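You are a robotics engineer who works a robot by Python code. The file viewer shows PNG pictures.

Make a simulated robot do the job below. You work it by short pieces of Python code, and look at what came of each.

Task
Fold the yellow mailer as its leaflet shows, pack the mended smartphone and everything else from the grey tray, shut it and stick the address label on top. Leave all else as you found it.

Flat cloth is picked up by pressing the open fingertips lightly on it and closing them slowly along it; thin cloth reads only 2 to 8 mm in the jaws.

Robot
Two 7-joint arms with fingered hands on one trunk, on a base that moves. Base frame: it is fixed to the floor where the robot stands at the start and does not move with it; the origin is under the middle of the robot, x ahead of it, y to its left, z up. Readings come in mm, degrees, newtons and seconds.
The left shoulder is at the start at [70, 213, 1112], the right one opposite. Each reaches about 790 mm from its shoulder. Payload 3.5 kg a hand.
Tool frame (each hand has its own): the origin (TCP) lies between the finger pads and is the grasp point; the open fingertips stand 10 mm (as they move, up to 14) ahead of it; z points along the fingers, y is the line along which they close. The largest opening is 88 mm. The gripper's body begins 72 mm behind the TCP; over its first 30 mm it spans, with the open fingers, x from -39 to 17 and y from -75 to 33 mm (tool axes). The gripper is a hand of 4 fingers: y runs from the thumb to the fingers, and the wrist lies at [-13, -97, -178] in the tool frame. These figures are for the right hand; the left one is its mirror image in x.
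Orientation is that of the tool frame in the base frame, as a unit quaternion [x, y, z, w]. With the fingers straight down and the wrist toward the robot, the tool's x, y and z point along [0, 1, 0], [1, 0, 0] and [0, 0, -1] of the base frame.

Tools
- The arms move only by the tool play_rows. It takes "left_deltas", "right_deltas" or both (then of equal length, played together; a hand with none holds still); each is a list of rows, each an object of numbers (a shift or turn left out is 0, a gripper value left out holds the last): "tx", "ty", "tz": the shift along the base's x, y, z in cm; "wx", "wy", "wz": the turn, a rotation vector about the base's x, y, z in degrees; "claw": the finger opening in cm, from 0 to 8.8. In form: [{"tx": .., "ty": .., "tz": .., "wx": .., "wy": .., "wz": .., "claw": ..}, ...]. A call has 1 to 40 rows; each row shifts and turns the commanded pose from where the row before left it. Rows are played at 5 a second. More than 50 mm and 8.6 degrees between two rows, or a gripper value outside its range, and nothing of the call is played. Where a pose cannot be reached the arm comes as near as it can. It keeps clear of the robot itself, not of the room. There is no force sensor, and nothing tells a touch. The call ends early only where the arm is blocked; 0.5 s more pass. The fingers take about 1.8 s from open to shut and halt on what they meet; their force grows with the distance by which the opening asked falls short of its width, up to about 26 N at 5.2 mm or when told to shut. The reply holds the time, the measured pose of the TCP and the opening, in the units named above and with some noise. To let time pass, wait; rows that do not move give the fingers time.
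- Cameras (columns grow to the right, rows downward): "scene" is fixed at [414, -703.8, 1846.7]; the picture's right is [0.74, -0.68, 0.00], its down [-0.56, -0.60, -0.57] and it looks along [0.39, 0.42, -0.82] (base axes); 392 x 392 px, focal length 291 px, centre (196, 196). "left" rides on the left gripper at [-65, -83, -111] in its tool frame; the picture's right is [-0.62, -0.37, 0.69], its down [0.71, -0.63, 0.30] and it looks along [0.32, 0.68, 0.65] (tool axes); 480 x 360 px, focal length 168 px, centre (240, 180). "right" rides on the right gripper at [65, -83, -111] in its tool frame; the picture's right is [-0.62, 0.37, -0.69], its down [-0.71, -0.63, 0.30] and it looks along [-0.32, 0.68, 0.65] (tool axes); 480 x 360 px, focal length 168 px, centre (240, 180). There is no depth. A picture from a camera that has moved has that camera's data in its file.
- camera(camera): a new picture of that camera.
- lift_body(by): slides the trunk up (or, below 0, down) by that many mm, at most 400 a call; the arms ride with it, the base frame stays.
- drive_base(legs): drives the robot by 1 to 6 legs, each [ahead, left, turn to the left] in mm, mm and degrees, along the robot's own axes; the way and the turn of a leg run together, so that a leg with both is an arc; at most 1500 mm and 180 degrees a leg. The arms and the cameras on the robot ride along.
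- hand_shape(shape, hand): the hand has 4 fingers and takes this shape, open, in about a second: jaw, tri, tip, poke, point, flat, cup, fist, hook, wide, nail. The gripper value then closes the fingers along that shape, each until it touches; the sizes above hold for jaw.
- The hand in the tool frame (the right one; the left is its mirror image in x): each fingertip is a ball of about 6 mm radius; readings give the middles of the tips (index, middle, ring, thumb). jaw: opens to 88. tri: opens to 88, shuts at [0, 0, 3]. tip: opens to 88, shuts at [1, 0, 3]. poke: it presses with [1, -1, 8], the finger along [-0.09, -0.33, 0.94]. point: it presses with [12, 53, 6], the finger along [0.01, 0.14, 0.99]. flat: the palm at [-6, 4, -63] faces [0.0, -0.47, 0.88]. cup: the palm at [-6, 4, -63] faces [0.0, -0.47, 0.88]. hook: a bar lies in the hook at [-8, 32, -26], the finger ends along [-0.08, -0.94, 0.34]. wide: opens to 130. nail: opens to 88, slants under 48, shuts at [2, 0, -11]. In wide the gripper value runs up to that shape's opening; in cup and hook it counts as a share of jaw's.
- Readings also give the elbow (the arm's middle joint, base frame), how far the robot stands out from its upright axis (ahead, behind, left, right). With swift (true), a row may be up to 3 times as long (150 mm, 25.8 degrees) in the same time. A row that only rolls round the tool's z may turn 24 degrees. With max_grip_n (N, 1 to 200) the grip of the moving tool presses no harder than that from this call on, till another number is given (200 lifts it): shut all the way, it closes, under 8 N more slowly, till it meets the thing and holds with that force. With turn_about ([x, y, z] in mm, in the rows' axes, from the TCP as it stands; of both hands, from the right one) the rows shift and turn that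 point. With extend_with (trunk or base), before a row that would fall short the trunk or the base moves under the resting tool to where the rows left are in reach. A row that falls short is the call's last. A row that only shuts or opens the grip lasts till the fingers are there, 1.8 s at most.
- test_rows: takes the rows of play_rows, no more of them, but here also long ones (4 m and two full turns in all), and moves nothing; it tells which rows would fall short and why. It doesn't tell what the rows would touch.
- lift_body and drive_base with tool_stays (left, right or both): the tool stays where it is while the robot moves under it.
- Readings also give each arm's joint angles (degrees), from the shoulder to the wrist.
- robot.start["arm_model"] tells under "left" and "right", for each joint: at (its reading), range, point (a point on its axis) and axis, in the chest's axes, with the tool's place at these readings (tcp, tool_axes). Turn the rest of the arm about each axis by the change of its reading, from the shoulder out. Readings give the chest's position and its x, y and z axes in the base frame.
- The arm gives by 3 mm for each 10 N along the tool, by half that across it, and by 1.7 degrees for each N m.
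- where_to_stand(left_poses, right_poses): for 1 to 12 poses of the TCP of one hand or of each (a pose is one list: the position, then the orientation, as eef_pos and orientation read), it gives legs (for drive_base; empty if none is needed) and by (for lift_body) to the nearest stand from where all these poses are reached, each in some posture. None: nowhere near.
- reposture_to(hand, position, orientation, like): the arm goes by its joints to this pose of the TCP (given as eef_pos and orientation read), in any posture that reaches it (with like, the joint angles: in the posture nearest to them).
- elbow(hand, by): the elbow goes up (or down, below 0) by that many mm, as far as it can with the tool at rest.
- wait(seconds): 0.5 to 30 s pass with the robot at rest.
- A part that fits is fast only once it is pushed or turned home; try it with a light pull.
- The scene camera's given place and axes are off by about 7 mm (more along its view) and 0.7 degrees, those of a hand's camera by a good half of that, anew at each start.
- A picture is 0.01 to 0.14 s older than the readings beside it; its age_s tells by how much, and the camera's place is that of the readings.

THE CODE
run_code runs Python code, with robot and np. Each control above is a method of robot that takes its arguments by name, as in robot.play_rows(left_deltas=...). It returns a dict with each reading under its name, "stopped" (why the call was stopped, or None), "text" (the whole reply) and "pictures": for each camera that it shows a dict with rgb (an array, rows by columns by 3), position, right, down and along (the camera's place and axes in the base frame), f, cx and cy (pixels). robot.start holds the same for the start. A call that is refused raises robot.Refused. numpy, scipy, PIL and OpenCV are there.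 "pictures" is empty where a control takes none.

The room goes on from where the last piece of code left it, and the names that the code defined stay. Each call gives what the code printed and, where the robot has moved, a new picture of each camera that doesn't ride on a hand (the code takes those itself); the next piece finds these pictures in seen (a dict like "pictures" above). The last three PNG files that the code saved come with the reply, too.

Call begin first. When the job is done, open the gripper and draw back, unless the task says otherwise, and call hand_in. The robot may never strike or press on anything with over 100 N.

Request:
begin()

```text
The code runs in /workdir/runs/start0.
time: 0.0
left_eef_pos: [582.6, 401.7, 1073.2]
left_orientation: [0.707, 0.707, 0.0, -0.001]
left_finger_gap: 87.6
left_shape: jaw
left_fingertips: [[-4.7, 48.3, 1.9], [9.1, 50.0, 3.2], [23.3, 50.0, -0.3], [0.2, -50.3, 1.1]]
left_joint angles: [146.4, 9.7, -35.5, 79.8, -34.5, -27.6, -4.2]
left_elbow: [249.4, 278.3, 1339.4]
right_eef_pos: [396.6, -399.4, 1017.6]
right_orientation: [0.707, 0.707, 0.0, 0.0]
right_finger_gap: 87.7
right_shape: jaw
right_fingertips: [[5.1, 49.1, 2.1], [-9.0, 49.7, 2.7], [-22.5, 49.6, -0.6], [0.2, -50.6, 0.9]]
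right_joint angles: [169.5, 7.5, -48.5, 126.6, -30.2, -11.9, -34.1]
right_elbow: [143.5, -270.6, 1390.8]
trunk travel left (down, up): [-675.0, 165.0]
robot x, y, heading: [0.4, -5.3, 0.1]
stands out: [646.0, 265.0, 453.0, 461.0]
chest position: [1.5, 0.3, 1112.9]
chest axes: [[1.0, 0.0, -0.0013], [0.0, 1.0, 0.0], [0.0013, 0.0, 1.0]]
at 0 s; pictures: scene
```

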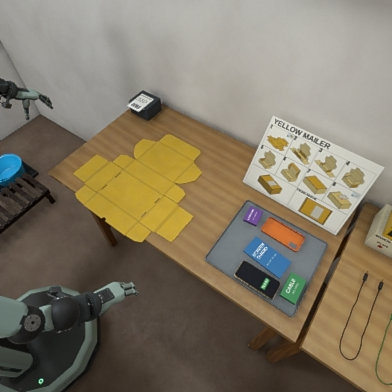

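```python
import numpy as np, json
from PIL import Image
print(robot.start.keys())
print(json.dumps(robot.start['arm_model'],default=str))
def save(p,name,scale=2):
    im=Image.fromarray(np.asarray(p['rgb']).astype(np.uint8))
    im=im.resize((int(im.width*scale),int(im.height*scale)),Image.LANCZOS); im.save(name)
P={}
for c in ['scene','left','right']:
    r=robot.camera(camera=c)
    P[c]=r['pictures'][c]
    save(P[c],c+'.png',3 if c=='scene' else 2)
    print({k:v for k,v in P[c].items() if k!='rgb'})
print(r['text'])
```

```text
dict_keys(['stopped', 'text', 'time', 'left_eef_pos', 'left_orientation', 'left_finger_gap', 'left_shape', 'left_fingertips', 'left_joint angles', 'left_elbow', 'right_eef_pos', 'right_orientation', 'right_finger_gap', 'right_shape', 'right_fingertips', 'right_joint angles', 'right_elbow', 'trunk travel left (down, up)', 'robot x, y, heading', 'stands out', 'chest position', 'chest axes', 'pictures', 'arm_model'])
{"left": {"at": [146.39, 9.69, -35.47, 79.81, -34.5, -27.61, -4.18], "range": [[-66.0, 170.0], [-23.0, 147.0], [-147.0, 147.0], [2.0, 144.0], [-84.0, 84.0], [-115.0, 115.0], [-172.0, 172.0]], "point": [[68.6, 145.4, -1.9], [68.6, 212.9, -1.9], [116.8, 227.8, 70.8], [247.3, 279.1, 225.2], [417.3, 412.3, 167.6], [482.6, 414.7, 136.6], [515.8, 414.7, 92.8]], "axis": [[0.0, -1.0, 0.0], [-0.8335, 0.0, 0.5525], [-0.5446, -0.1683, -0.8216], [-0.5594, 0.8028, 0.2063], [0.4255, 0.0645, 0.9027], [0.0581, -0.9973, 0.0438], [-0.6031, -0.0001, 0.7977]], "slides": [false, false, false, false, false, false, false], "tcp": [579.8, 402.1, -41.0], "tool_axes": [[0.0, 1.0, 0.0001], [1.0, 0.0, 0.0016], [0.0016, 0.0001, -1.0]]}, "right": {"at": [169.54, 7.53, -48.48, 126.63, -30.24, -11.93, -34.07], "range": [[-66.0, 170.0], [-23.0, 147.0], [-147.0,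 147.0], [2.0, 144.0], [-84.0, 84.0], [-115.0, 115.0], [-172.0, 172.0]], "point": [[68.6, -145.4, -1.9], [68.6, -212.9, -1.9], [84.4, -224.5, 84.4], [139.6, -273.0, 279.6], [243.9, -403.6, 131.1], [296.5, -411.9, 82.1], [329.6, -411.9, 38.3]], "axis": [[0.0, -1.0, 0.0], [0.9836, 0.0, -0.1803], [0.1787, -0.131, 0.9751], [0.7521, 0.6572, -0.0495], [-0.5219, 0.548, -0.6536], [-0.447, -0.8284, -0.3376], [0.6029, -0.0002, -0.7978]], "slides": [false, false, false, false, false, false, false], "tcp": [393.6, -399.4, -95.5], "tool_axes": [[0.0001, 1.0, -0.0002], [1.0, -0.0001, 0.0014], [0.0014, -0.0002, -1.0]]}}
{'position': array([ 414. , -703.8, 1846.7]), 'right': array([ 0.7362, -0.6767,  0.    ]), 'down': array([-0.5552, -0.6041, -0.5717]), 'along': array([ 0.3869,  0.4209, -0.8205]), 'f': 291.4, 'cx': 196.0, 'cy': 196.0, 'age_s': 0.016}
{'position': array([ 499.2,  336.5, 1186. ]), 'right': array([-0.3691, -0.621 , -0.6915]), 'down': array([-0.6304,  0.7139, -0.3046]), 'along': array([ 0.6828,  0.3235, -0.6551]), 'f': 168.0, 'cx': 240.0, 'cy': 180.0, 'age_s': 0.015}
{'position': array([ 313. , -333.3, 1130.1]), 'right': array([ 0.368 , -0.6204,  0.6926]), 'down': array([-0.6314, -0.7135, -0.3037]), 'along': array([ 0.6826, -0.3255, -0.6543]), 'f': 168.0, 'cx': 240.0, 'cy': 180.0, 'age_s': 0.021}
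taken
at 0 s; pictures: scene.png, left.png, right.png
```

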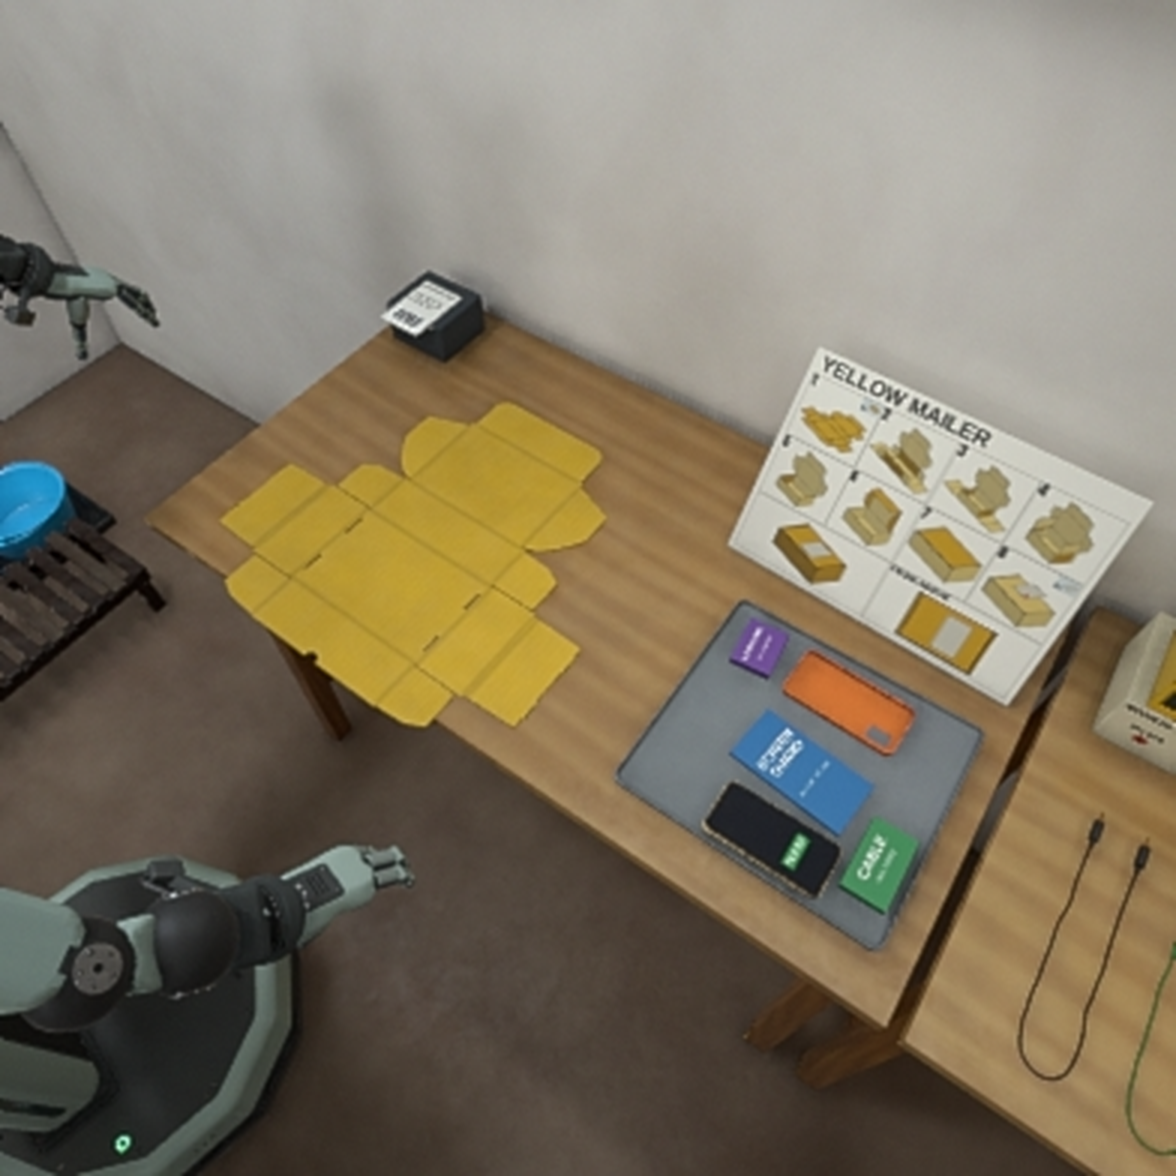

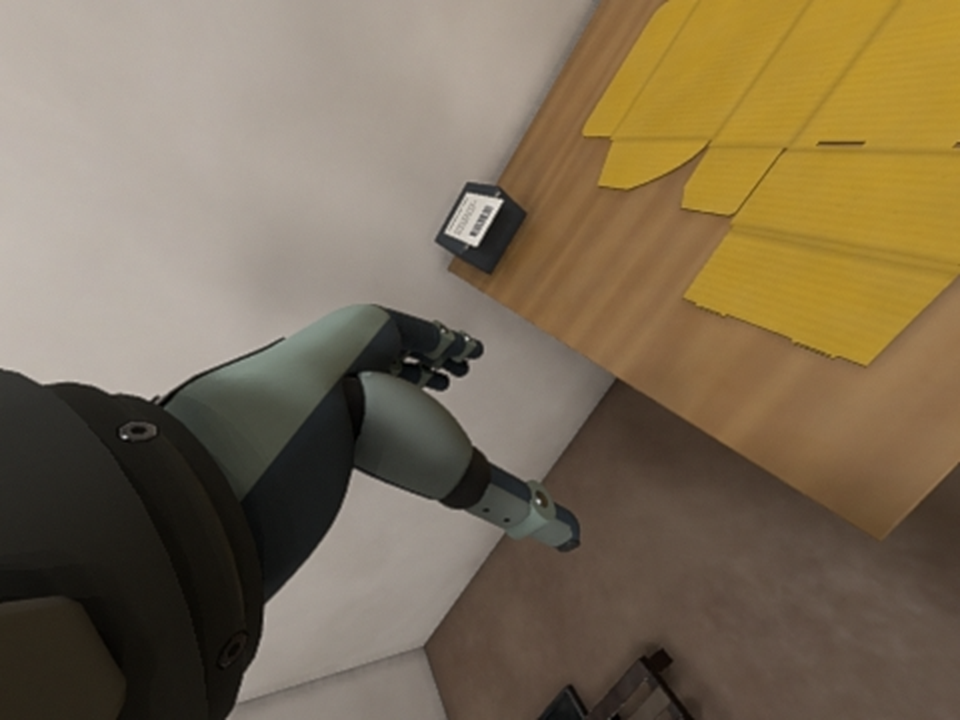

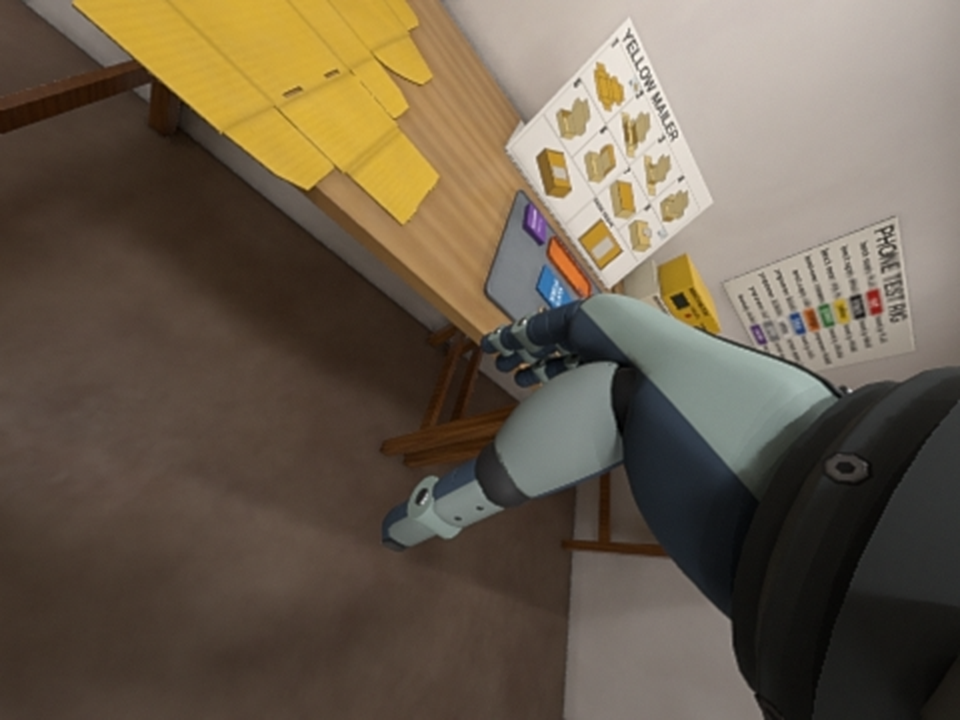

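```python
from scipy.spatial.transform import Rotation as Rot
np.set_printoptions(precision=1,suppress=True,linewidth=150)
def ray(p,u,v,s=1):
    u=u/s;v=v/s
    d=np.array(p['along'])+np.array(p['right'])*(u-p['cx'])/p['f']+np.array(p['down'])*(v-p['cy'])/p['f']
    return np.array(p['position'],float),d/np.linalg.norm(d)
def tri(*rays):
    A=np.zeros((3,3));b=np.zeros(3)
    for o,d in rays:
        M=np.eye(3)-np.outer(d,d);A+=M;b+=M@o
    x=np.linalg.solve(A,b)
    return x,[round(float(np.linalg.norm(np.cross(x-o,d))),1) for o,d in rays]
def onz(p,u,v,z,s=1):
    o,d=ray(p,u,v,s);return o+d*(z-o[2])/d[2]
def proj(p,X,s=1):
    X=np.array(X,float)-p['position'];zc=X@p['along']
    return np.stack([p['cx']+p['f']*(X@p['right'])/zc,p['cy']+p['f']*(X@p['down'])/zc],-1)*s
S=P['scene'];L=P['left'];R=P['right']
print(tri(ray(L,683,298,2),ray(S,291,464,3)))
print(tri(ray(L,866,365,2),ray(S,220,520,3)))
print(tri(ray(L,882,540,2),ray(S,147,521,3)))
print(tri(ray(R,440,176,2),ray(S,579,649,3)))
print(tri(ray(R,405,224,2),ray(S,517,725,3)))
print('leaflet',tri(ray(R,629,18,2),ray(S,820,347,3)),tri(ray(R,713,204,2),ray(S,1153,501,3)),tri(ray(R,506,149,2),ray(S,728,544,3)),tri(ray(R,608,292,2),ray(S,1009,704,3)))
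print('tray',tri(ray(R,484,290,2),ray(S,616,776,3)),tri(ray(R,521,190,2),ray(S,742,600,3)))
```

```text
(array([695. , 277.9, 856. ]), [7.8, 7.8])
(array([560.8, 251.5, 860.8]), [5.8, 5.8])
(array([484. , 328.6, 855.8]), [4.2, 4.2])
(array([ 809.2, -259.4,  844.9]), [4.4, 4.4])
(array([ 678.1, -286.4,  840. ]), [4.1, 4.1])
leaflet (array([1231.9, -253. , 1108.1]), [3.1, 3.1]) (array([1298.8, -667.1, 1106.4]), [6.4, 6.4]) (array([1084.3, -276.7,  847.3]), [5.4, 5.4]) (array([1154.8, -694.2,  843.4]), [8.7, 8.7])
tray (array([ 721.4, -421.2,  842.4]), [4.4, 4.4]) (array([1023.9, -356.1,  850.2]), [5.1, 5.1])
at 0 s; pictures: none, as the robot has not moved
```

```python
import cv2
def topview(p,z,x0,x1,y0,y1,res=1.0,grid=50,name=None,M=None):
    # image: up = +x, left = +y ; M: optional 4x4 frame->base
    xs=np.arange(x1,x0,-res);ys=np.arange(y1,y0,-res)
    X,Y=np.meshgrid(xs,ys,indexing='ij')
    Q=np.stack([X,Y,np.full_like(X,z)],-1)
    if M is not None: Q=Q@M[:3,:3].T+M[:3,3]
    uv=proj(p,Q).astype(np.float32)-0.5
    zc=(Q-p['position'])@p['along']; uv[zc<5]=-10
    im=cv2.remap(np.asarray(p['rgb']).astype(np.uint8),uv[...,0],uv[...,1],cv2.INTER_CUBIC)
    im=np.ascontiguousarray(im)
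    if grid:
        ov=im.copy()
        for x in np.arange(np.ceil(x0/grid)*grid,x1,grid):
            r=int(round((x1-x)/res));cv2.line(ov,(0,r),(im.shape[1],r),(0,255,255),1);cv2.putText(im,str(int(x)),(2,r-2),0,0.4,(255,255,255),1);cv2.putText(ov,str(int(x)),(2,r-2),0,0.4,(255,255,255),1)
        for y in np.arange(np.ceil(y0/grid)*grid,y1,grid):
            c=int(round((y1-y)/res));cv2.line(ov,(c,0),(c,im.shape[0]),(0,255,255),1);cv2.putText(im,str(int(y)),(c+2,12),0,0.4,(255,255,255),1);cv2.putText(ov,str(int(y)),(c+2,12),0,0.4,(255,255,255),1)
        im=cv2.addWeighted(im,0.75,ov,0.25,0)
    if name: Image.fromarray(im).save(name)
    return im
topview(S,850,400,1300,-850,450,1.0,100,'top.png');
```

```text
at 0 s; pictures: top.png
```

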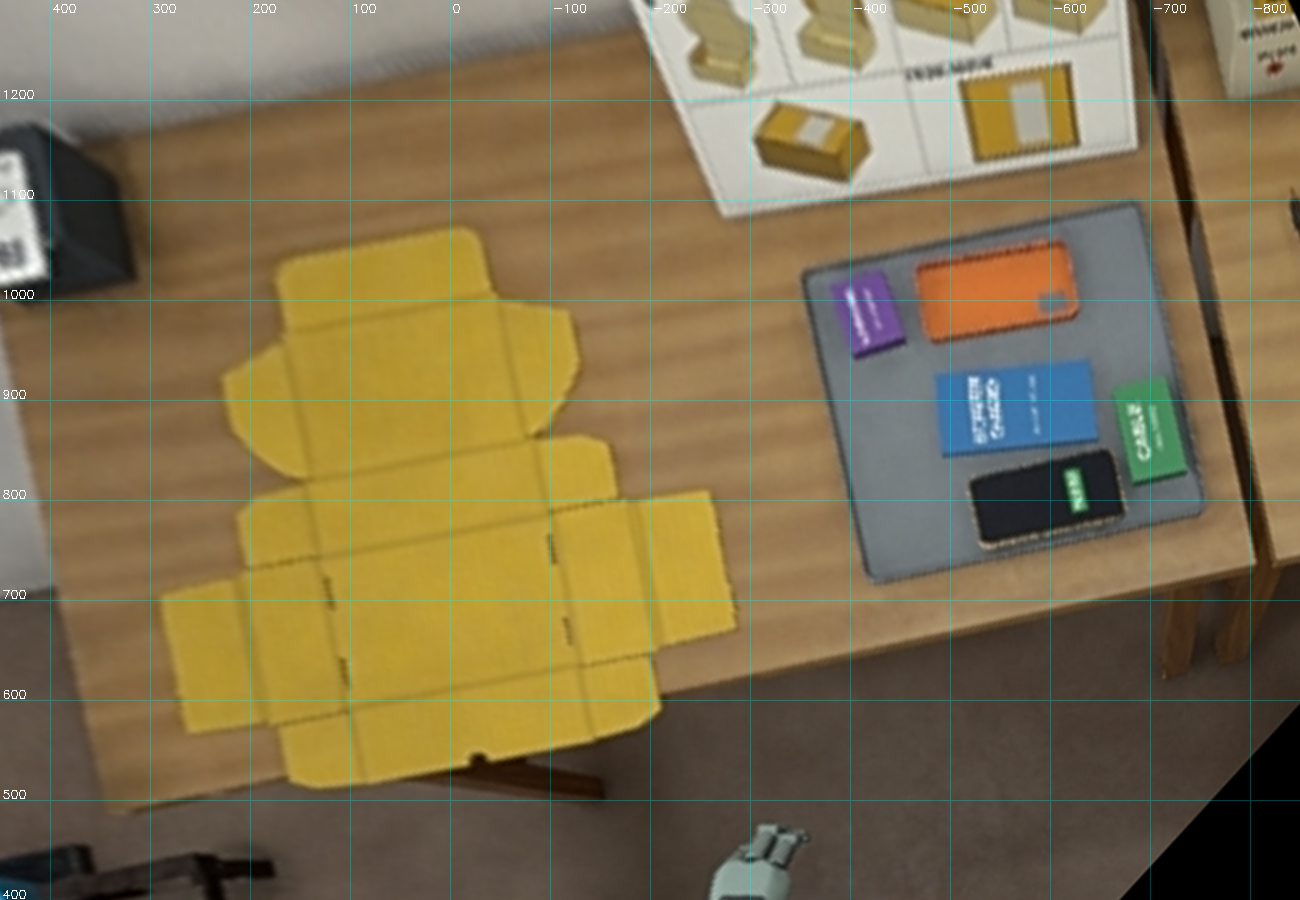

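```python
th=np.radians(12.4)
nT=np.array([np.cos(th),np.sin(th),0]);lT=np.array([-np.sin(th),np.cos(th),0])
def toT(X): X=np.array(X,float);return np.array([X@nT,X@lT,X[2]])
for uv in [(342,738),(752,1043),(810,1085),(297,980),(190,860),(260,1100)]:
    print(uv,onz(S,*uv,0,3),toT(onz(S,*uv,0,3)), toT(onz(S,*uv,200,3)))
for uv in [(160,132),(385,447),(408,462),(440,342),(565,546)]:
    print('R',uv,toT(onz(R,*uv,0,2)))
print(toT([487,340,850]),toT([738,-805,850]))
ST={'r':robot.start}
CMD={}
def upd(r):
    ST['r']=r;return r
def meas(h,r=None):
    r=r or ST['r']
    return np.array(r[h+'_eef_pos'],float),Rot.from_quat(r[h+'_orientation'])
def sync(h=None):
    for k in ([h] if h else ['left','right']): CMD[k]=meas(k)
sync()
print(type(robot.start['left_orientation']),robot.start['left_orientation'])
```

```text
(342, 738) [583.8 316.8   0. ] [638.2 184.    0. ] [596.5  80.  200. ]
(752, 1043) [ 803.9 -737.6    0. ] [ 626.7 -893.     0. ] [ 586.3 -880.4  200. ]
(810, 1085) [ 830.3 -856.     0. ] [  627.1 -1014.3     0. ] [ 586.6 -988.5  200. ]
(297, 980) [230.3 -60.2   0. ] [ 212.  -108.3    0. ] [ 216.5 -180.6  200. ]
(190, 860) [190.2 296.9   0. ] [249.5 249.2   0. ] [249.9 138.1 200. ]
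(260, 1100) [  71.2 -190.7    0. ] [  28.5 -201.6    0. ] [  52.9 -263.8  200. ]
R (160, 132) [1156.1  187.4    0. ]
R (385, 447) [ 639.9 -899.1    0. ]
R (408, 462) [  631.4 -1009.1     0. ]
R (440, 342) [1192.7 -946.2    0. ]
R (565, 546) [  631.9 -2048.9     0. ]
[548.6 227.5 850. ] [ 547.9 -944.7  850. ]
<class 'list'> [0.707, 0.707, 0.0, -0.001]
at 0 s; pictures: none, as the robot has not moved
```

```python
def fromT(X): return X[0]*nT+X[1]*lT+np.array([0,0,X[2]])
def base(): return np.array(ST['r']['robot x, y, heading'],float)
def drive_to(x,y,hd,**kw):
    b=base();a=np.radians(b[2]);d=np.array([x-b[0],y-b[1]])
    dh=hd-b[2]
    legs=[]
    if abs(dh)>0.3:
        legs.append([0,0,float(dh)]);a=np.radians(hd)
    legs.append([float(d[0]*np.cos(a)+d[1]*np.sin(a)),float(-d[0]*np.sin(a)+d[1]*np.cos(a)),0])
    r=upd(robot.drive_base(legs=legs,**kw));sync()
    print('base',base(),r['stopped']);return r
def rows_between(p0,R0,p1,R1,step=40,ang=7.5,n=None):
    dp=np.array(p1,float)-p0;rv=(R1*R0.inv()).as_rotvec(degrees=True)
    n=n or max(1,int(np.ceil(max(np.linalg.norm(dp)/step,np.linalg.norm(rv)/ang))))
    return [dict(tx=dp[0]/n/10,ty=dp[1]/n/10,tz=dp[2]/n/10,wx=rv[0]/n,wy=rv[1]/n,wz=rv[2]/n) for i in range(n)]
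def fl(rows): return [{k:float(v) for k,v in r.items()} for r in rows]
def mkrows(h,wps,step=40,ang=7.5):
    p,R_=CMD[h];rows=[]
    for w in wps:
        p1=np.array(w[0],float) if w[0] is not None else p;R1=w[1] if len(w)>1 and w[1] is not None else R_
        rr=rows_between(p,R_,p1,R1,step,ang)
        if len(w)>2 and w[2] is not None:
            for q in rr: q['claw']=w[2]/10
        rows+=rr;p,R_=p1,R1
    return fl(rows),(p,R_)
def err(h):
    p,R_=meas(h);return p-CMD[h][0],(R_*CMD[h][1].inv()).as_rotvec(degrees=True)
def apply_rows(h,rows):
    p,R_=CMD[h]
    for q in rows:
        p=p+10*np.array([q.get('tx',0),q.get('ty',0),q.get('tz',0)]);R_=Rot.from_rotvec([q.get('wx',0),q.get('wy',0),q.get('wz',0)],degrees=True)*R_
    CMD[h]=(p,R_)
def play(rowsd,quiet=False,**kw):
    n=max(len(v) for v in rowsd.values())
    rowsd={h:v+[{'tx':0.0}]*(n-len(v)) for h,v in rowsd.items()}
    for i in range(0,n,40):
        r=upd(robot.play_rows(**{h+'_deltas':v[i:i+40] for h,v in rowsd.items()},**kw))
        for h,v in rowsd.items(): apply_rows(h,v[i:i+40])
        if r['stopped']:
            print('STOPPED',r['stopped']);print(r['text'][:600])
            for h in rowsd: print(h,'err',*err(h));sync(h)
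            return r
    if not quiet:
        for h in rowsd: print(h,'at',meas(h)[0],'err',*err(h),'gap',r[h+'_finger_gap'],'t',r['time'])
    return r
def go(h,*wps,step=40,ang=7.5,quiet=False,**kw):
    rows,_=mkrows(h,wps,step,ang);return play({h:rows},quiet,**kw)
def test(h,*wps):
    rows,_=mkrows(h,wps,48,8.4)
    r=robot.test_rows(**{h+'_deltas':rows[:40]});print(len(rows),r['text']);return r
def cam(c,name=None,scale=2):
    r=robot.camera(camera=c);p=r['pictures'][c];P[c]=p
    if name: save(p,name,scale)
    return p
t=fromT([180,-480,0])
r=drive_to(t[0],t[1],12.4);print(r['text'])
cam('right','right.png');
```

```text
base [ 277.4 -428.6   12.2] None
time: 3.9
left_eef_pos: [760.9, 92.2, 1073.7]
left_orientation: [0.626, 0.78, -0.001, 0.0]
left_finger_gap: 87.6
left_shape: jaw
left_fingertips: [[-4.7, 48.3, 1.9], [9.1, 50.0, 3.2], [23.3, 50.0, -0.3], [0.2, -50.3, 1.1]]
left_joint angles: [146.4, 9.7, -35.5, 79.7, -34.5, -27.7, -4.2]
left_elbow: [462.6, -101.2, 1338.1]
right_eef_pos: [752.9, -731.1, 1020.5]
right_orientation: [0.626, 0.78, -0.001, -0.001]
right_finger_gap: 87.7
right_shape: jaw
right_fingertips: [[5.1, 49.1, 2.1], [-9.0, 49.7, 2.7], [-22.5, 49.6, -0.6], [0.2, -50.6, 0.9]]
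right_joint angles: [169.6, 7.5, -48.5, 126.6, -30.2, -12.0, -34.0]
right_elbow: [474.9, -662.3, 1391.7]
trunk travel left (down, up): [-675.0, 165.0]
robot x, y, heading: [277.4, -428.6, 12.2]
stands out: [646.0, 265.0, 454.0, 460.0]
chest position: [281.7, -425.6, 1114.9]
chest axes: [[0.9763, 0.2165, -0.0008], [-0.2165, 0.9763, -0.0008], [0.0006, 0.001, 1.0]]
at 4 s; pictures: scene, right.png
```

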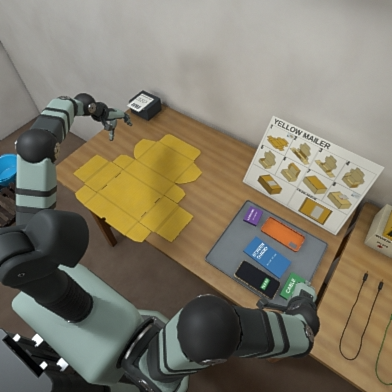

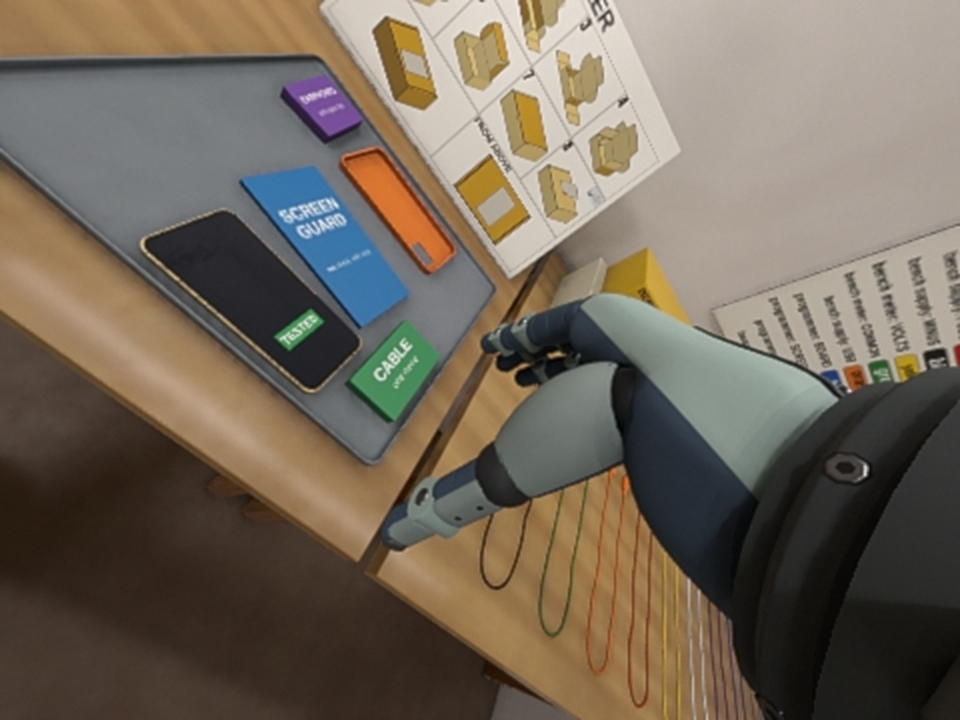

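```python
P['tray1']=P['right']
go('right',([1050,-540,1000],None))
p=cam('right','right.png')
TL=np.array([1232,-253,1108.]);TR=np.array([1299,-667,1106.]);BL=np.array([1084,-277,847.]);BR=np.array([1155,-694,843.])
def leaf(p,name,res=0.35,box=(-20,440,-20,320)):
    ex=(TR-TL+BR-BL);ex/=np.linalg.norm(ex);ey=(BL-TL+BR-TR);ey-=ex*(ey@ex);ey/=np.linalg.norm(ey)
    U,V=np.meshgrid(np.arange(box[0],box[1],res),np.arange(box[2],box[3],res))
    Q=TL+U[...,None]*ex+V[...,None]*ey
    uv=proj(p,Q).astype(np.float32)-0.5
    im=cv2.remap(np.asarray(p['rgb']).astype(np.uint8),uv[...,0],uv[...,1],cv2.INTER_CUBIC)
    Image.fromarray(im).save(name)
leaf(p,'leaf.png')
```

```text
right at [1051.  -540.3  995.9] err [ 1.  -0.3 -4.1] [0. 0. 0.] gap 87.7 t 6.9
at 7 s; pictures: scene, right.png, leaf.png
```

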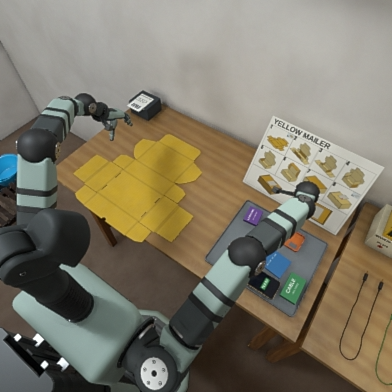

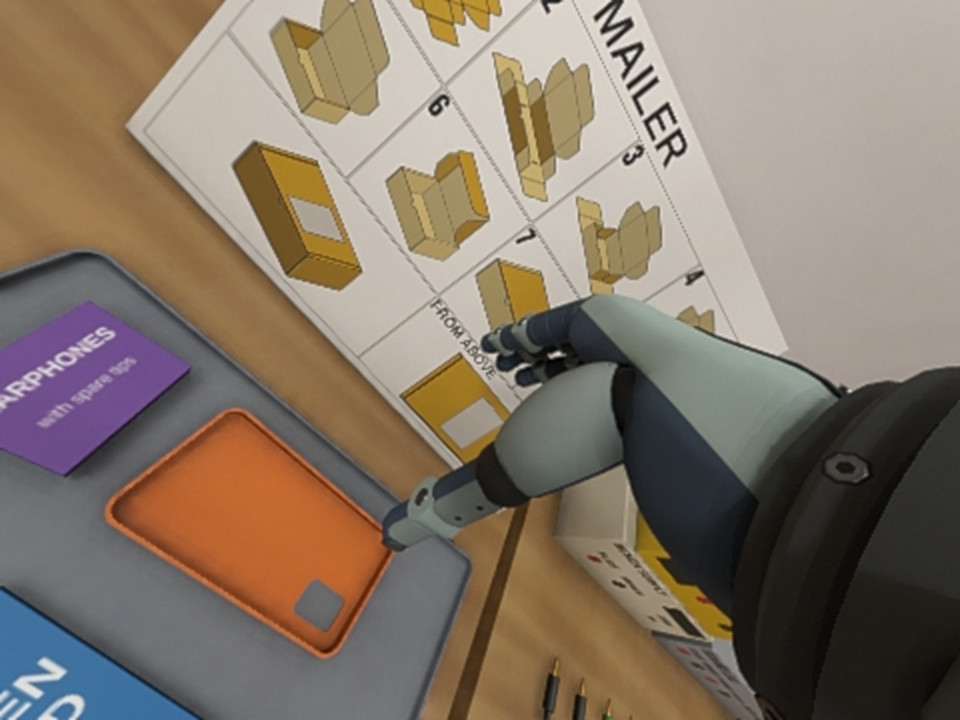

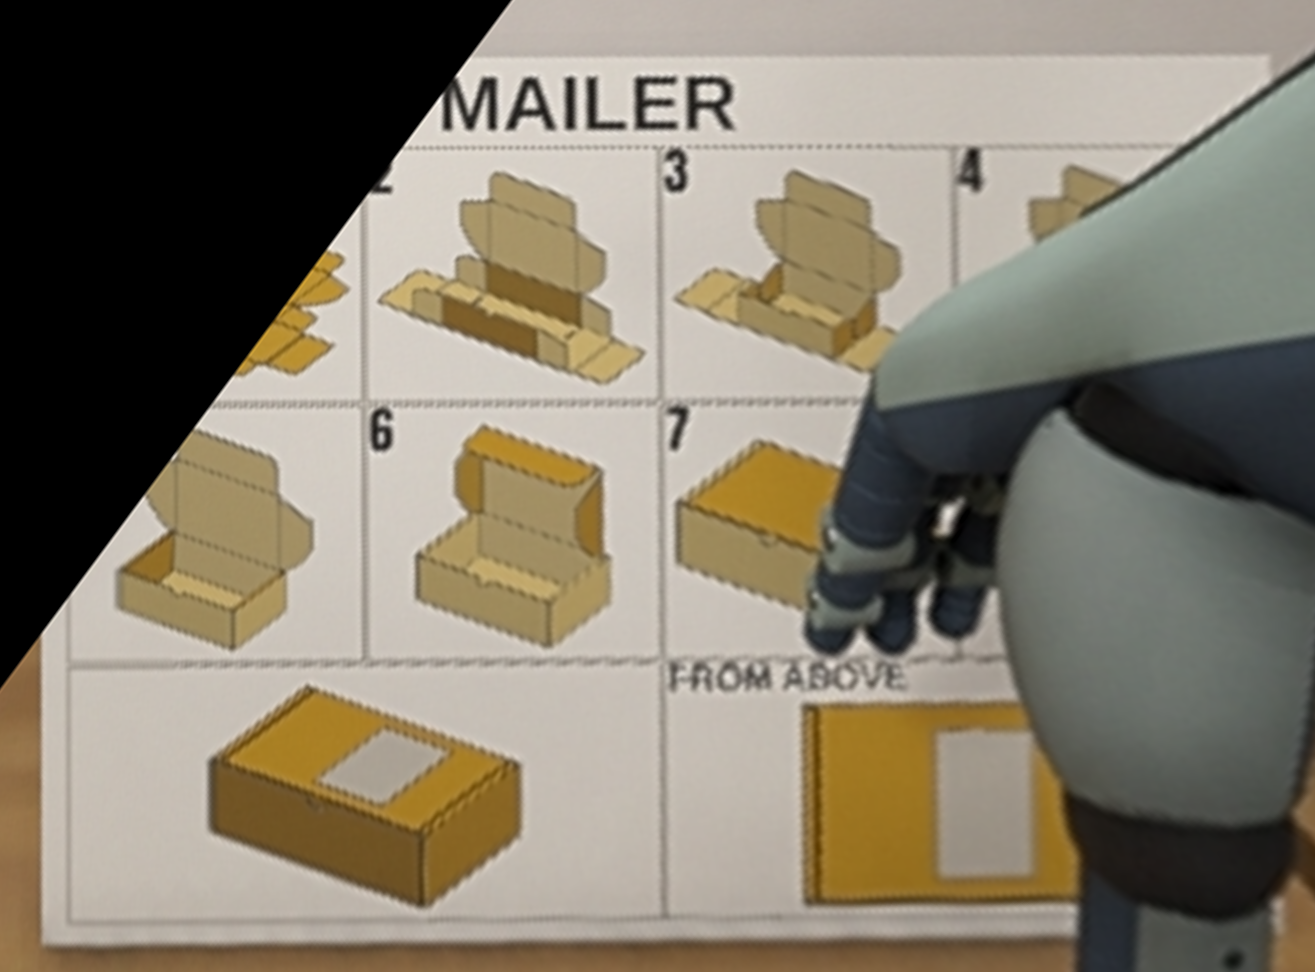

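```python
sync()
go('right',([1030,-385,1030],None))
p=cam('right');leaf(p,'leafL.png',0.25,(-10,260,0,300))
go('right',([1085,-690,1010],None))
p=cam('right');leaf(p,'leafR.png',0.25,(180,430,0,300))
```

```text
right at [1030.5 -383.3 1031.5] err [0.5 1.7 1.5] [0. 0. 0.] gap 87.7 t 9.0
right at [1071.3 -638.5 1014.4] err [-13.7  51.5   4.4] [0. 0. 0.] gap 87.7 t 11.1
at 11 s; pictures: scene, leafL.png, leafR.png
```

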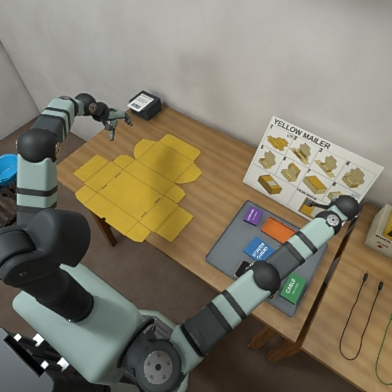

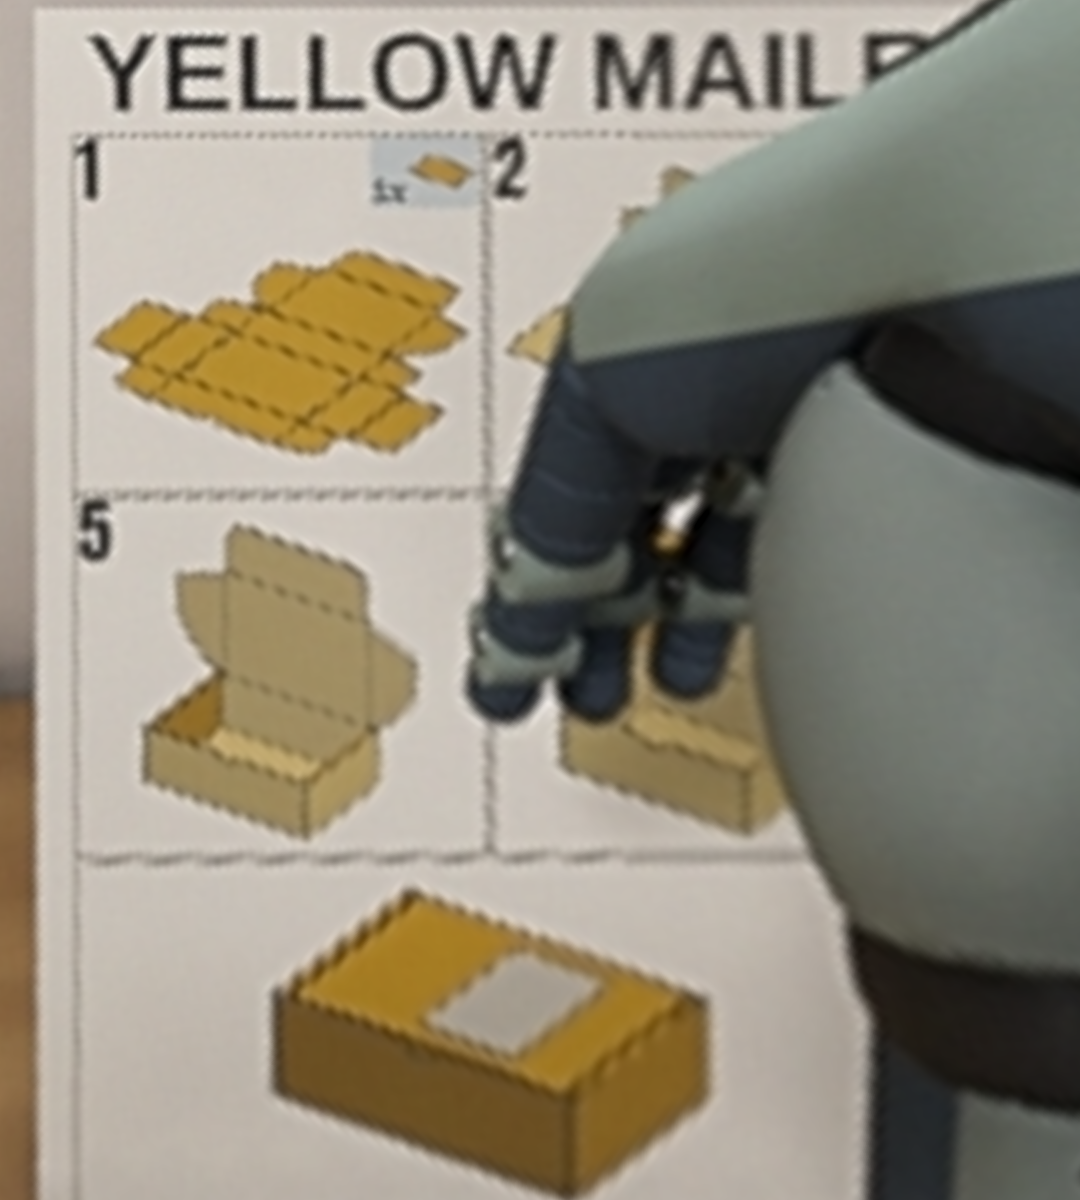

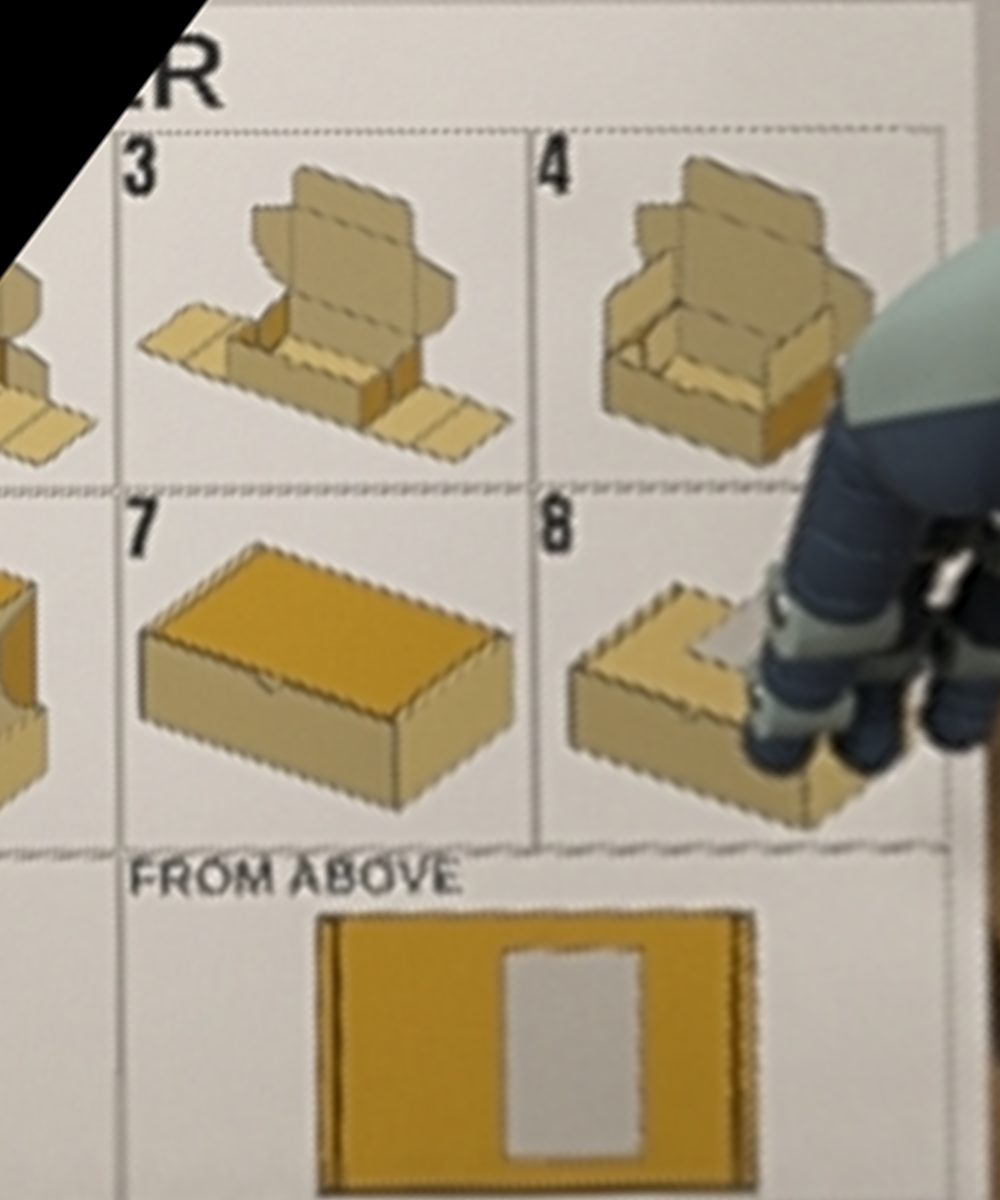

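```python
print(ST['r']['text']);print([k for k in ST['r'].keys()])
sync()
go('right',([1030,-720,1010],None))
print(ST['r']['text'][:300])
p=cam('right');leaf(p,'leafR.png',0.25,(180,430,0,300))
```

```text
time: 11.1
left_eef_pos: [761.4, 92.3, 1074.0]
left_orientation: [0.626, 0.78, -0.001, 0.0]
left_finger_gap: 87.6
left_shape: jaw
left_fingertips: [[-4.7, 48.3, 1.9], [9.1, 50.0, 3.2], [23.3, 50.0, -0.3], [0.2, -50.3, 1.1]]
left_joint angles: [146.5, 9.7, -35.5, 80.0, -34.5, -27.5, -4.3]
left_elbow: [461.4, -100.8, 1339.0]
right_eef_pos: [1071.3, -638.5, 1014.4]
right_orientation: [0.626, 0.78, -0.001, -0.001]
right_finger_gap: 87.7
right_shape: jaw
right_fingertips: [[5.1, 49.1, 2.1], [-9.0, 49.7, 2.7], [-22.5, 49.6, -0.6], [0.2, -50.6, 0.9]]
right_joint angles: [101.2, 18.0, 8.1, 6.2, -0.7, -59.4, -19.0]
right_elbow: [687.0, -647.3, 1138.9]
right hand out of reach, approached as far as the arm can: row 7 (row 7: the arm is stretched; short by 16.0 mm and 0.0 degrees)
right joints allow a turn about the tool's z of: [0.0, 0.0]
trunk travel left (down, up): [-675.0, 165.0]
robot x, y, heading: [277.5, -428.6, 12.2]
stands out: [792.0, 265.0, 453.0, 436.0]
chest position: [283.7, -426.4, 1114.5]
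chest axes: [[0.9763, 0.2163, -0.0022], [-0.2163, 0.9763, 0.0001], [0.0022, 0.0004, 1.0]]
['stopped', 'text', 'time', 'left_eef_pos', 'left_orientation', 'left_finger_gap', 'left_shape', 'left_fingertips', 'left_joint angles', 'left_elbow', 'right_eef_pos', 'right_orientation', 'right_finger_gap', 'right_shape', 'right_fingertips', 'right_joint angles', 'right_elbow', 'right hand out of reach, approached as far as the arm can', "right joints allow a turn about the tool's z of", 'trunk travel left (down, up)', 'robot x, y, heading', 'stands out', 'chest position', 'chest axes', 'pictures']
right at [1032.5 -717.5 1009.3] err [ 2.5  2.5 -0.7] [0. 0. 0.] gap 87.7 t 12.6
time: 12.6
left_eef_pos: [762.8, 91.9, 1072.5]
left_orientation: [0.626, 0.78, -0.001, -0.001]
left_finger_gap: 87.6
left_shape: jaw
left_fingertips: [[-4.7, 48.3, 1.9], [9.1, 50.0, 3.2], [23.3, 50.0, -0.3], [0.2, -50.3, 1.1]]
left_joint angles: [146.3, 9.7, -35.5, 80.1, -34.5, -27.3, -4.3]
left_elb
at 13 s; pictures: scene, leafR.png
```

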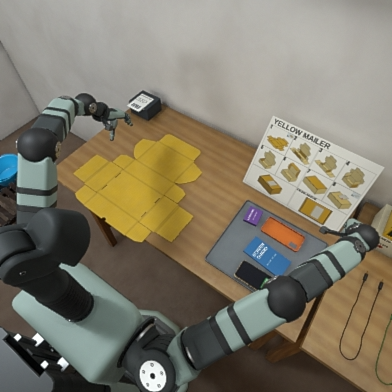

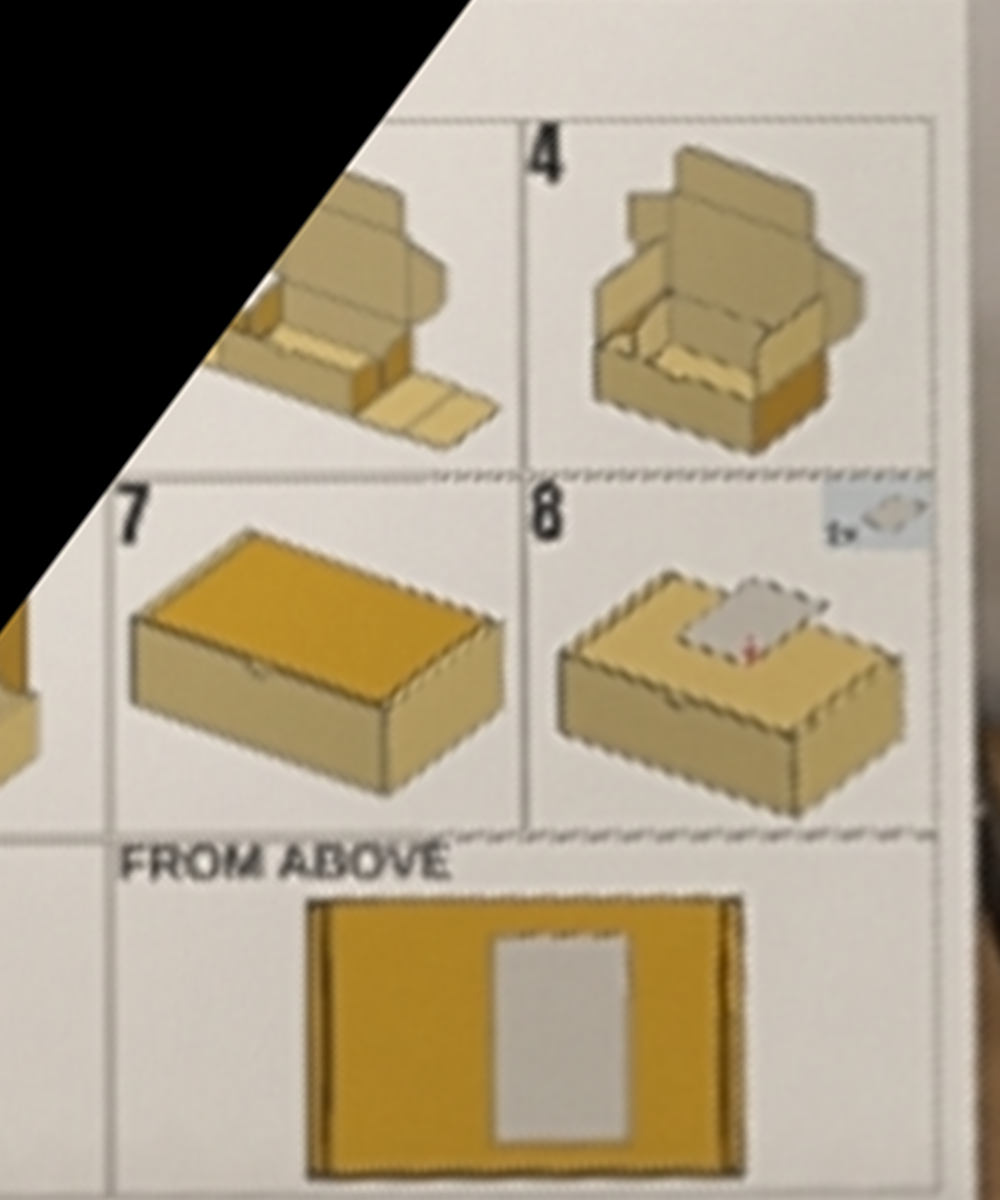

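```python
def play(rowsd,quiet=False,**kw):
    n=max(len(v) for v in rowsd.values())
    rowsd={h:v+[{'tx':0.0}]*(n-len(v)) for h,v in rowsd.items()}
    for i in range(0,n,40):
        r=upd(robot.play_rows(**{h+'_deltas':v[i:i+40] for h,v in rowsd.items()},**kw))
        for h,v in rowsd.items(): apply_rows(h,v[i:i+40])
        extra=[k for k in r if k not in robot.start and 'allow a turn' not in k]
        for k in extra: print('!!',k,':',r[k])
        if r['stopped'] or any('out of reach' in k for k in extra):
            print('STOPPED',r['stopped'])
            for h in rowsd: print(h,'at',meas(h)[0],'err',*err(h));sync(h)
            raise RuntimeError('move fell short')
    if not quiet:
        for h in rowsd: print(h,'at',meas(h)[0],'err',*err(h),'gap',r[h+'_finger_gap'],'t',r['time'])
    return r
sync()
go('right',([900,-690,1000],None))
P['tray2']=cam('right','a.png')
go('right',([900,-560,960],None))
P['tray3']=cam('right','b.png')
go('right',([800,-700,950],None))
P['tray4']=cam('right','c.png')
```

```text
right at [ 900.8 -691.1 1001.7] err [ 0.8 -1.1  1.7] [0. 0. 0.] gap 87.7 t 14.5
right at [ 900.7 -560.9  961.2] err [ 0.7 -0.9  1.2] [-0.1  0.1  0. ] gap 87.7 t 15.8
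right at [ 801.  -700.   951.5] err [1.  0.  1.5] [0. 0. 0.] gap 87.7 t 18.0
at 18 s; pictures: scene, a.png, b.png, c.png
```

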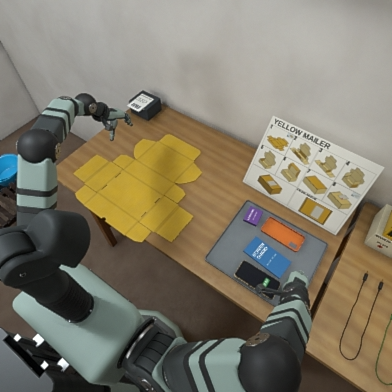

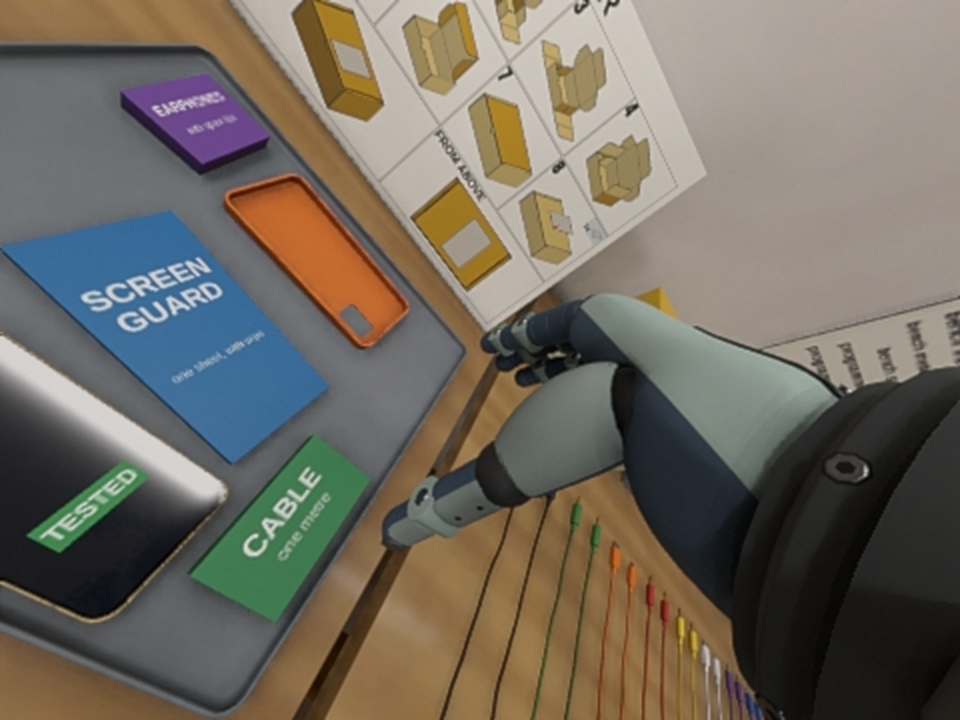

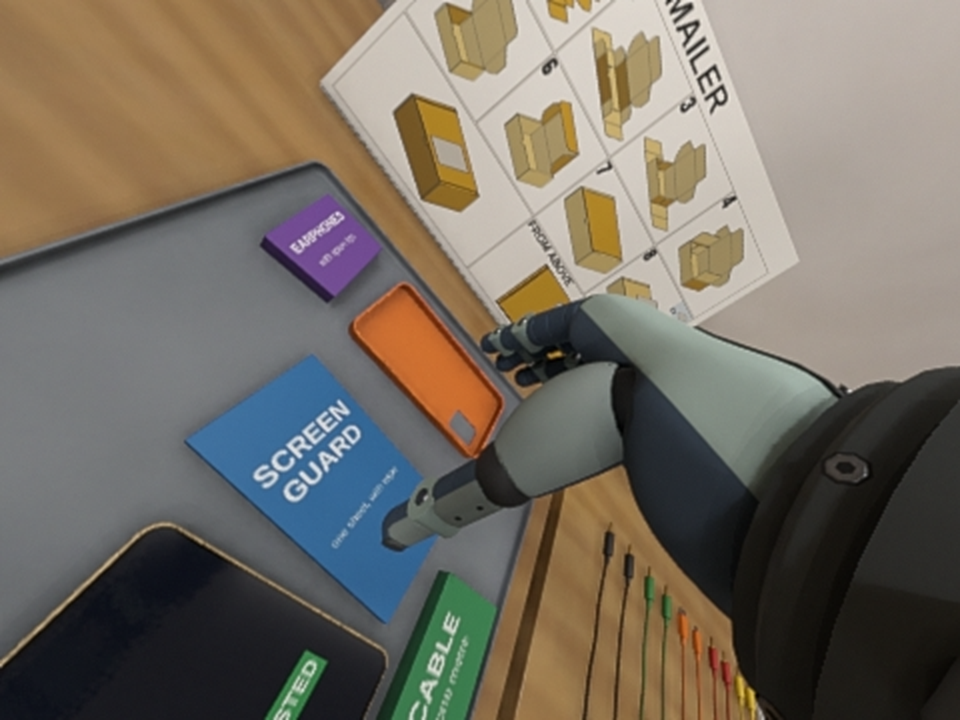

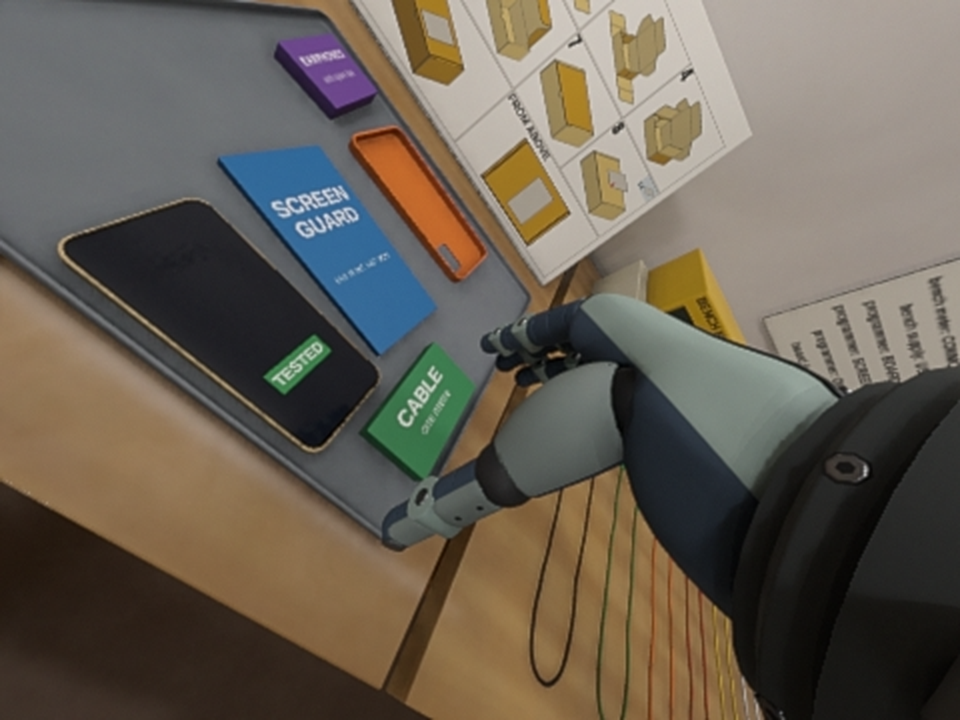

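```python
A,B,C=P['tray2'],P['tray3'],P['tray4']
def T3(*a): 
    x,e=tri(*[ray(p,u,v,2) for p,u,v in a]);return x,e
print('guard',T3((A,2,246),(B,186,440),(C,219,158)),T3((A,172,211),(B,314,354),(C,320,146)),T3((A,233,462),(B,384,621),(C,379,353)),T3((A,328,388),(C,437,310)))
print('ear',T3((A,122,91),(B,263,236),(C,278,41)),T3((A,202,164),(B,331,292),(C,336,110)),T3((A,268,138),(C,377,92)),T3((A,205,73),(B,331,194),(C,335,35)))
print('ear bottom',T3((A,200,174),(B,328,302),(C,333,119)))
print('cable',T3((A,315,436),(B,448,572),(C,433,344)),T3((A,369,480),(B,497,610),(C,476,386)),T3((A,192,574),(C,365,432)),T3((A,273,621),(C,421,481)))
print('case hole',T3((A,350,304),(B,459,410),(C,446,243)))
print('tested',T3((A,125,463),(B,308,651),(C,316,335)))
print('tray corner',T3((A,465,350),(C,530,298)))
print('table corner',T3((P['tray1'],360,561),(C,384,688)))
go('right',([760,-700,1020],None))
t=fromT([150,-130,0])
r=drive_to(t[0],t[1],12.4)
```

```text
guard (array([ 837.7, -498.9,  850.9]), [0.9, 0.6, 0.4]) (array([ 916.6, -491.1,  851.8]), [0.3, 0.2, 0.5]) (array([ 854.6, -652.6,  848.2]), [0.7, 1.0, 0.4]) (array([ 932.8, -646.4,  848.1]), [0.8, 0.8])
ear (array([ 933.5, -410.6,  858.2]), [0.9, 1.1, 0.3]) (array([ 955. , -458.3,  852.2]), [0.6, 0.9, 1.3]) (array([1013.8, -442. ,  859.5]), [0.2, 0.2]) (array([ 995.8, -393.3,  863.8]), [1.4, 1.1, 1.7])
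ear bottom (array([ 951.4, -462.7,  847.2]), [0.3, 0.7, 1.0])
cable (array([ 900.9, -669.8,  853.3]), [0.3, 0.3, 0.0]) (array([ 910.5, -720.7,  859.5]), [0.2, 0.2, 0.3]) (array([ 809.4, -691. ,  850.7]), [0.1, 0.1]) (array([ 820.6, -743.4,  852.1]), [0.1, 0.1])
case hole (array([ 995.8, -593.3,  849.1]), [1.2, 0.7, 1.0])
tested (array([ 819.1, -622.1,  853.8]), [0.5, 0.3, 0.4])
tray corner (array([1092.7, -693.7,  846.9]), [0.7, 0.7])
table corner (array([ 733.1, -810.9,  845.9]), [0.2, 0.2])
right at [ 758.9 -701.7 1020.9] err [-1.1 -1.7  0.9] [0. 0. 0.] gap 87.7 t 19.8
base [173.7 -87.1  12.6] None
at 23 s; pictures: scene
```

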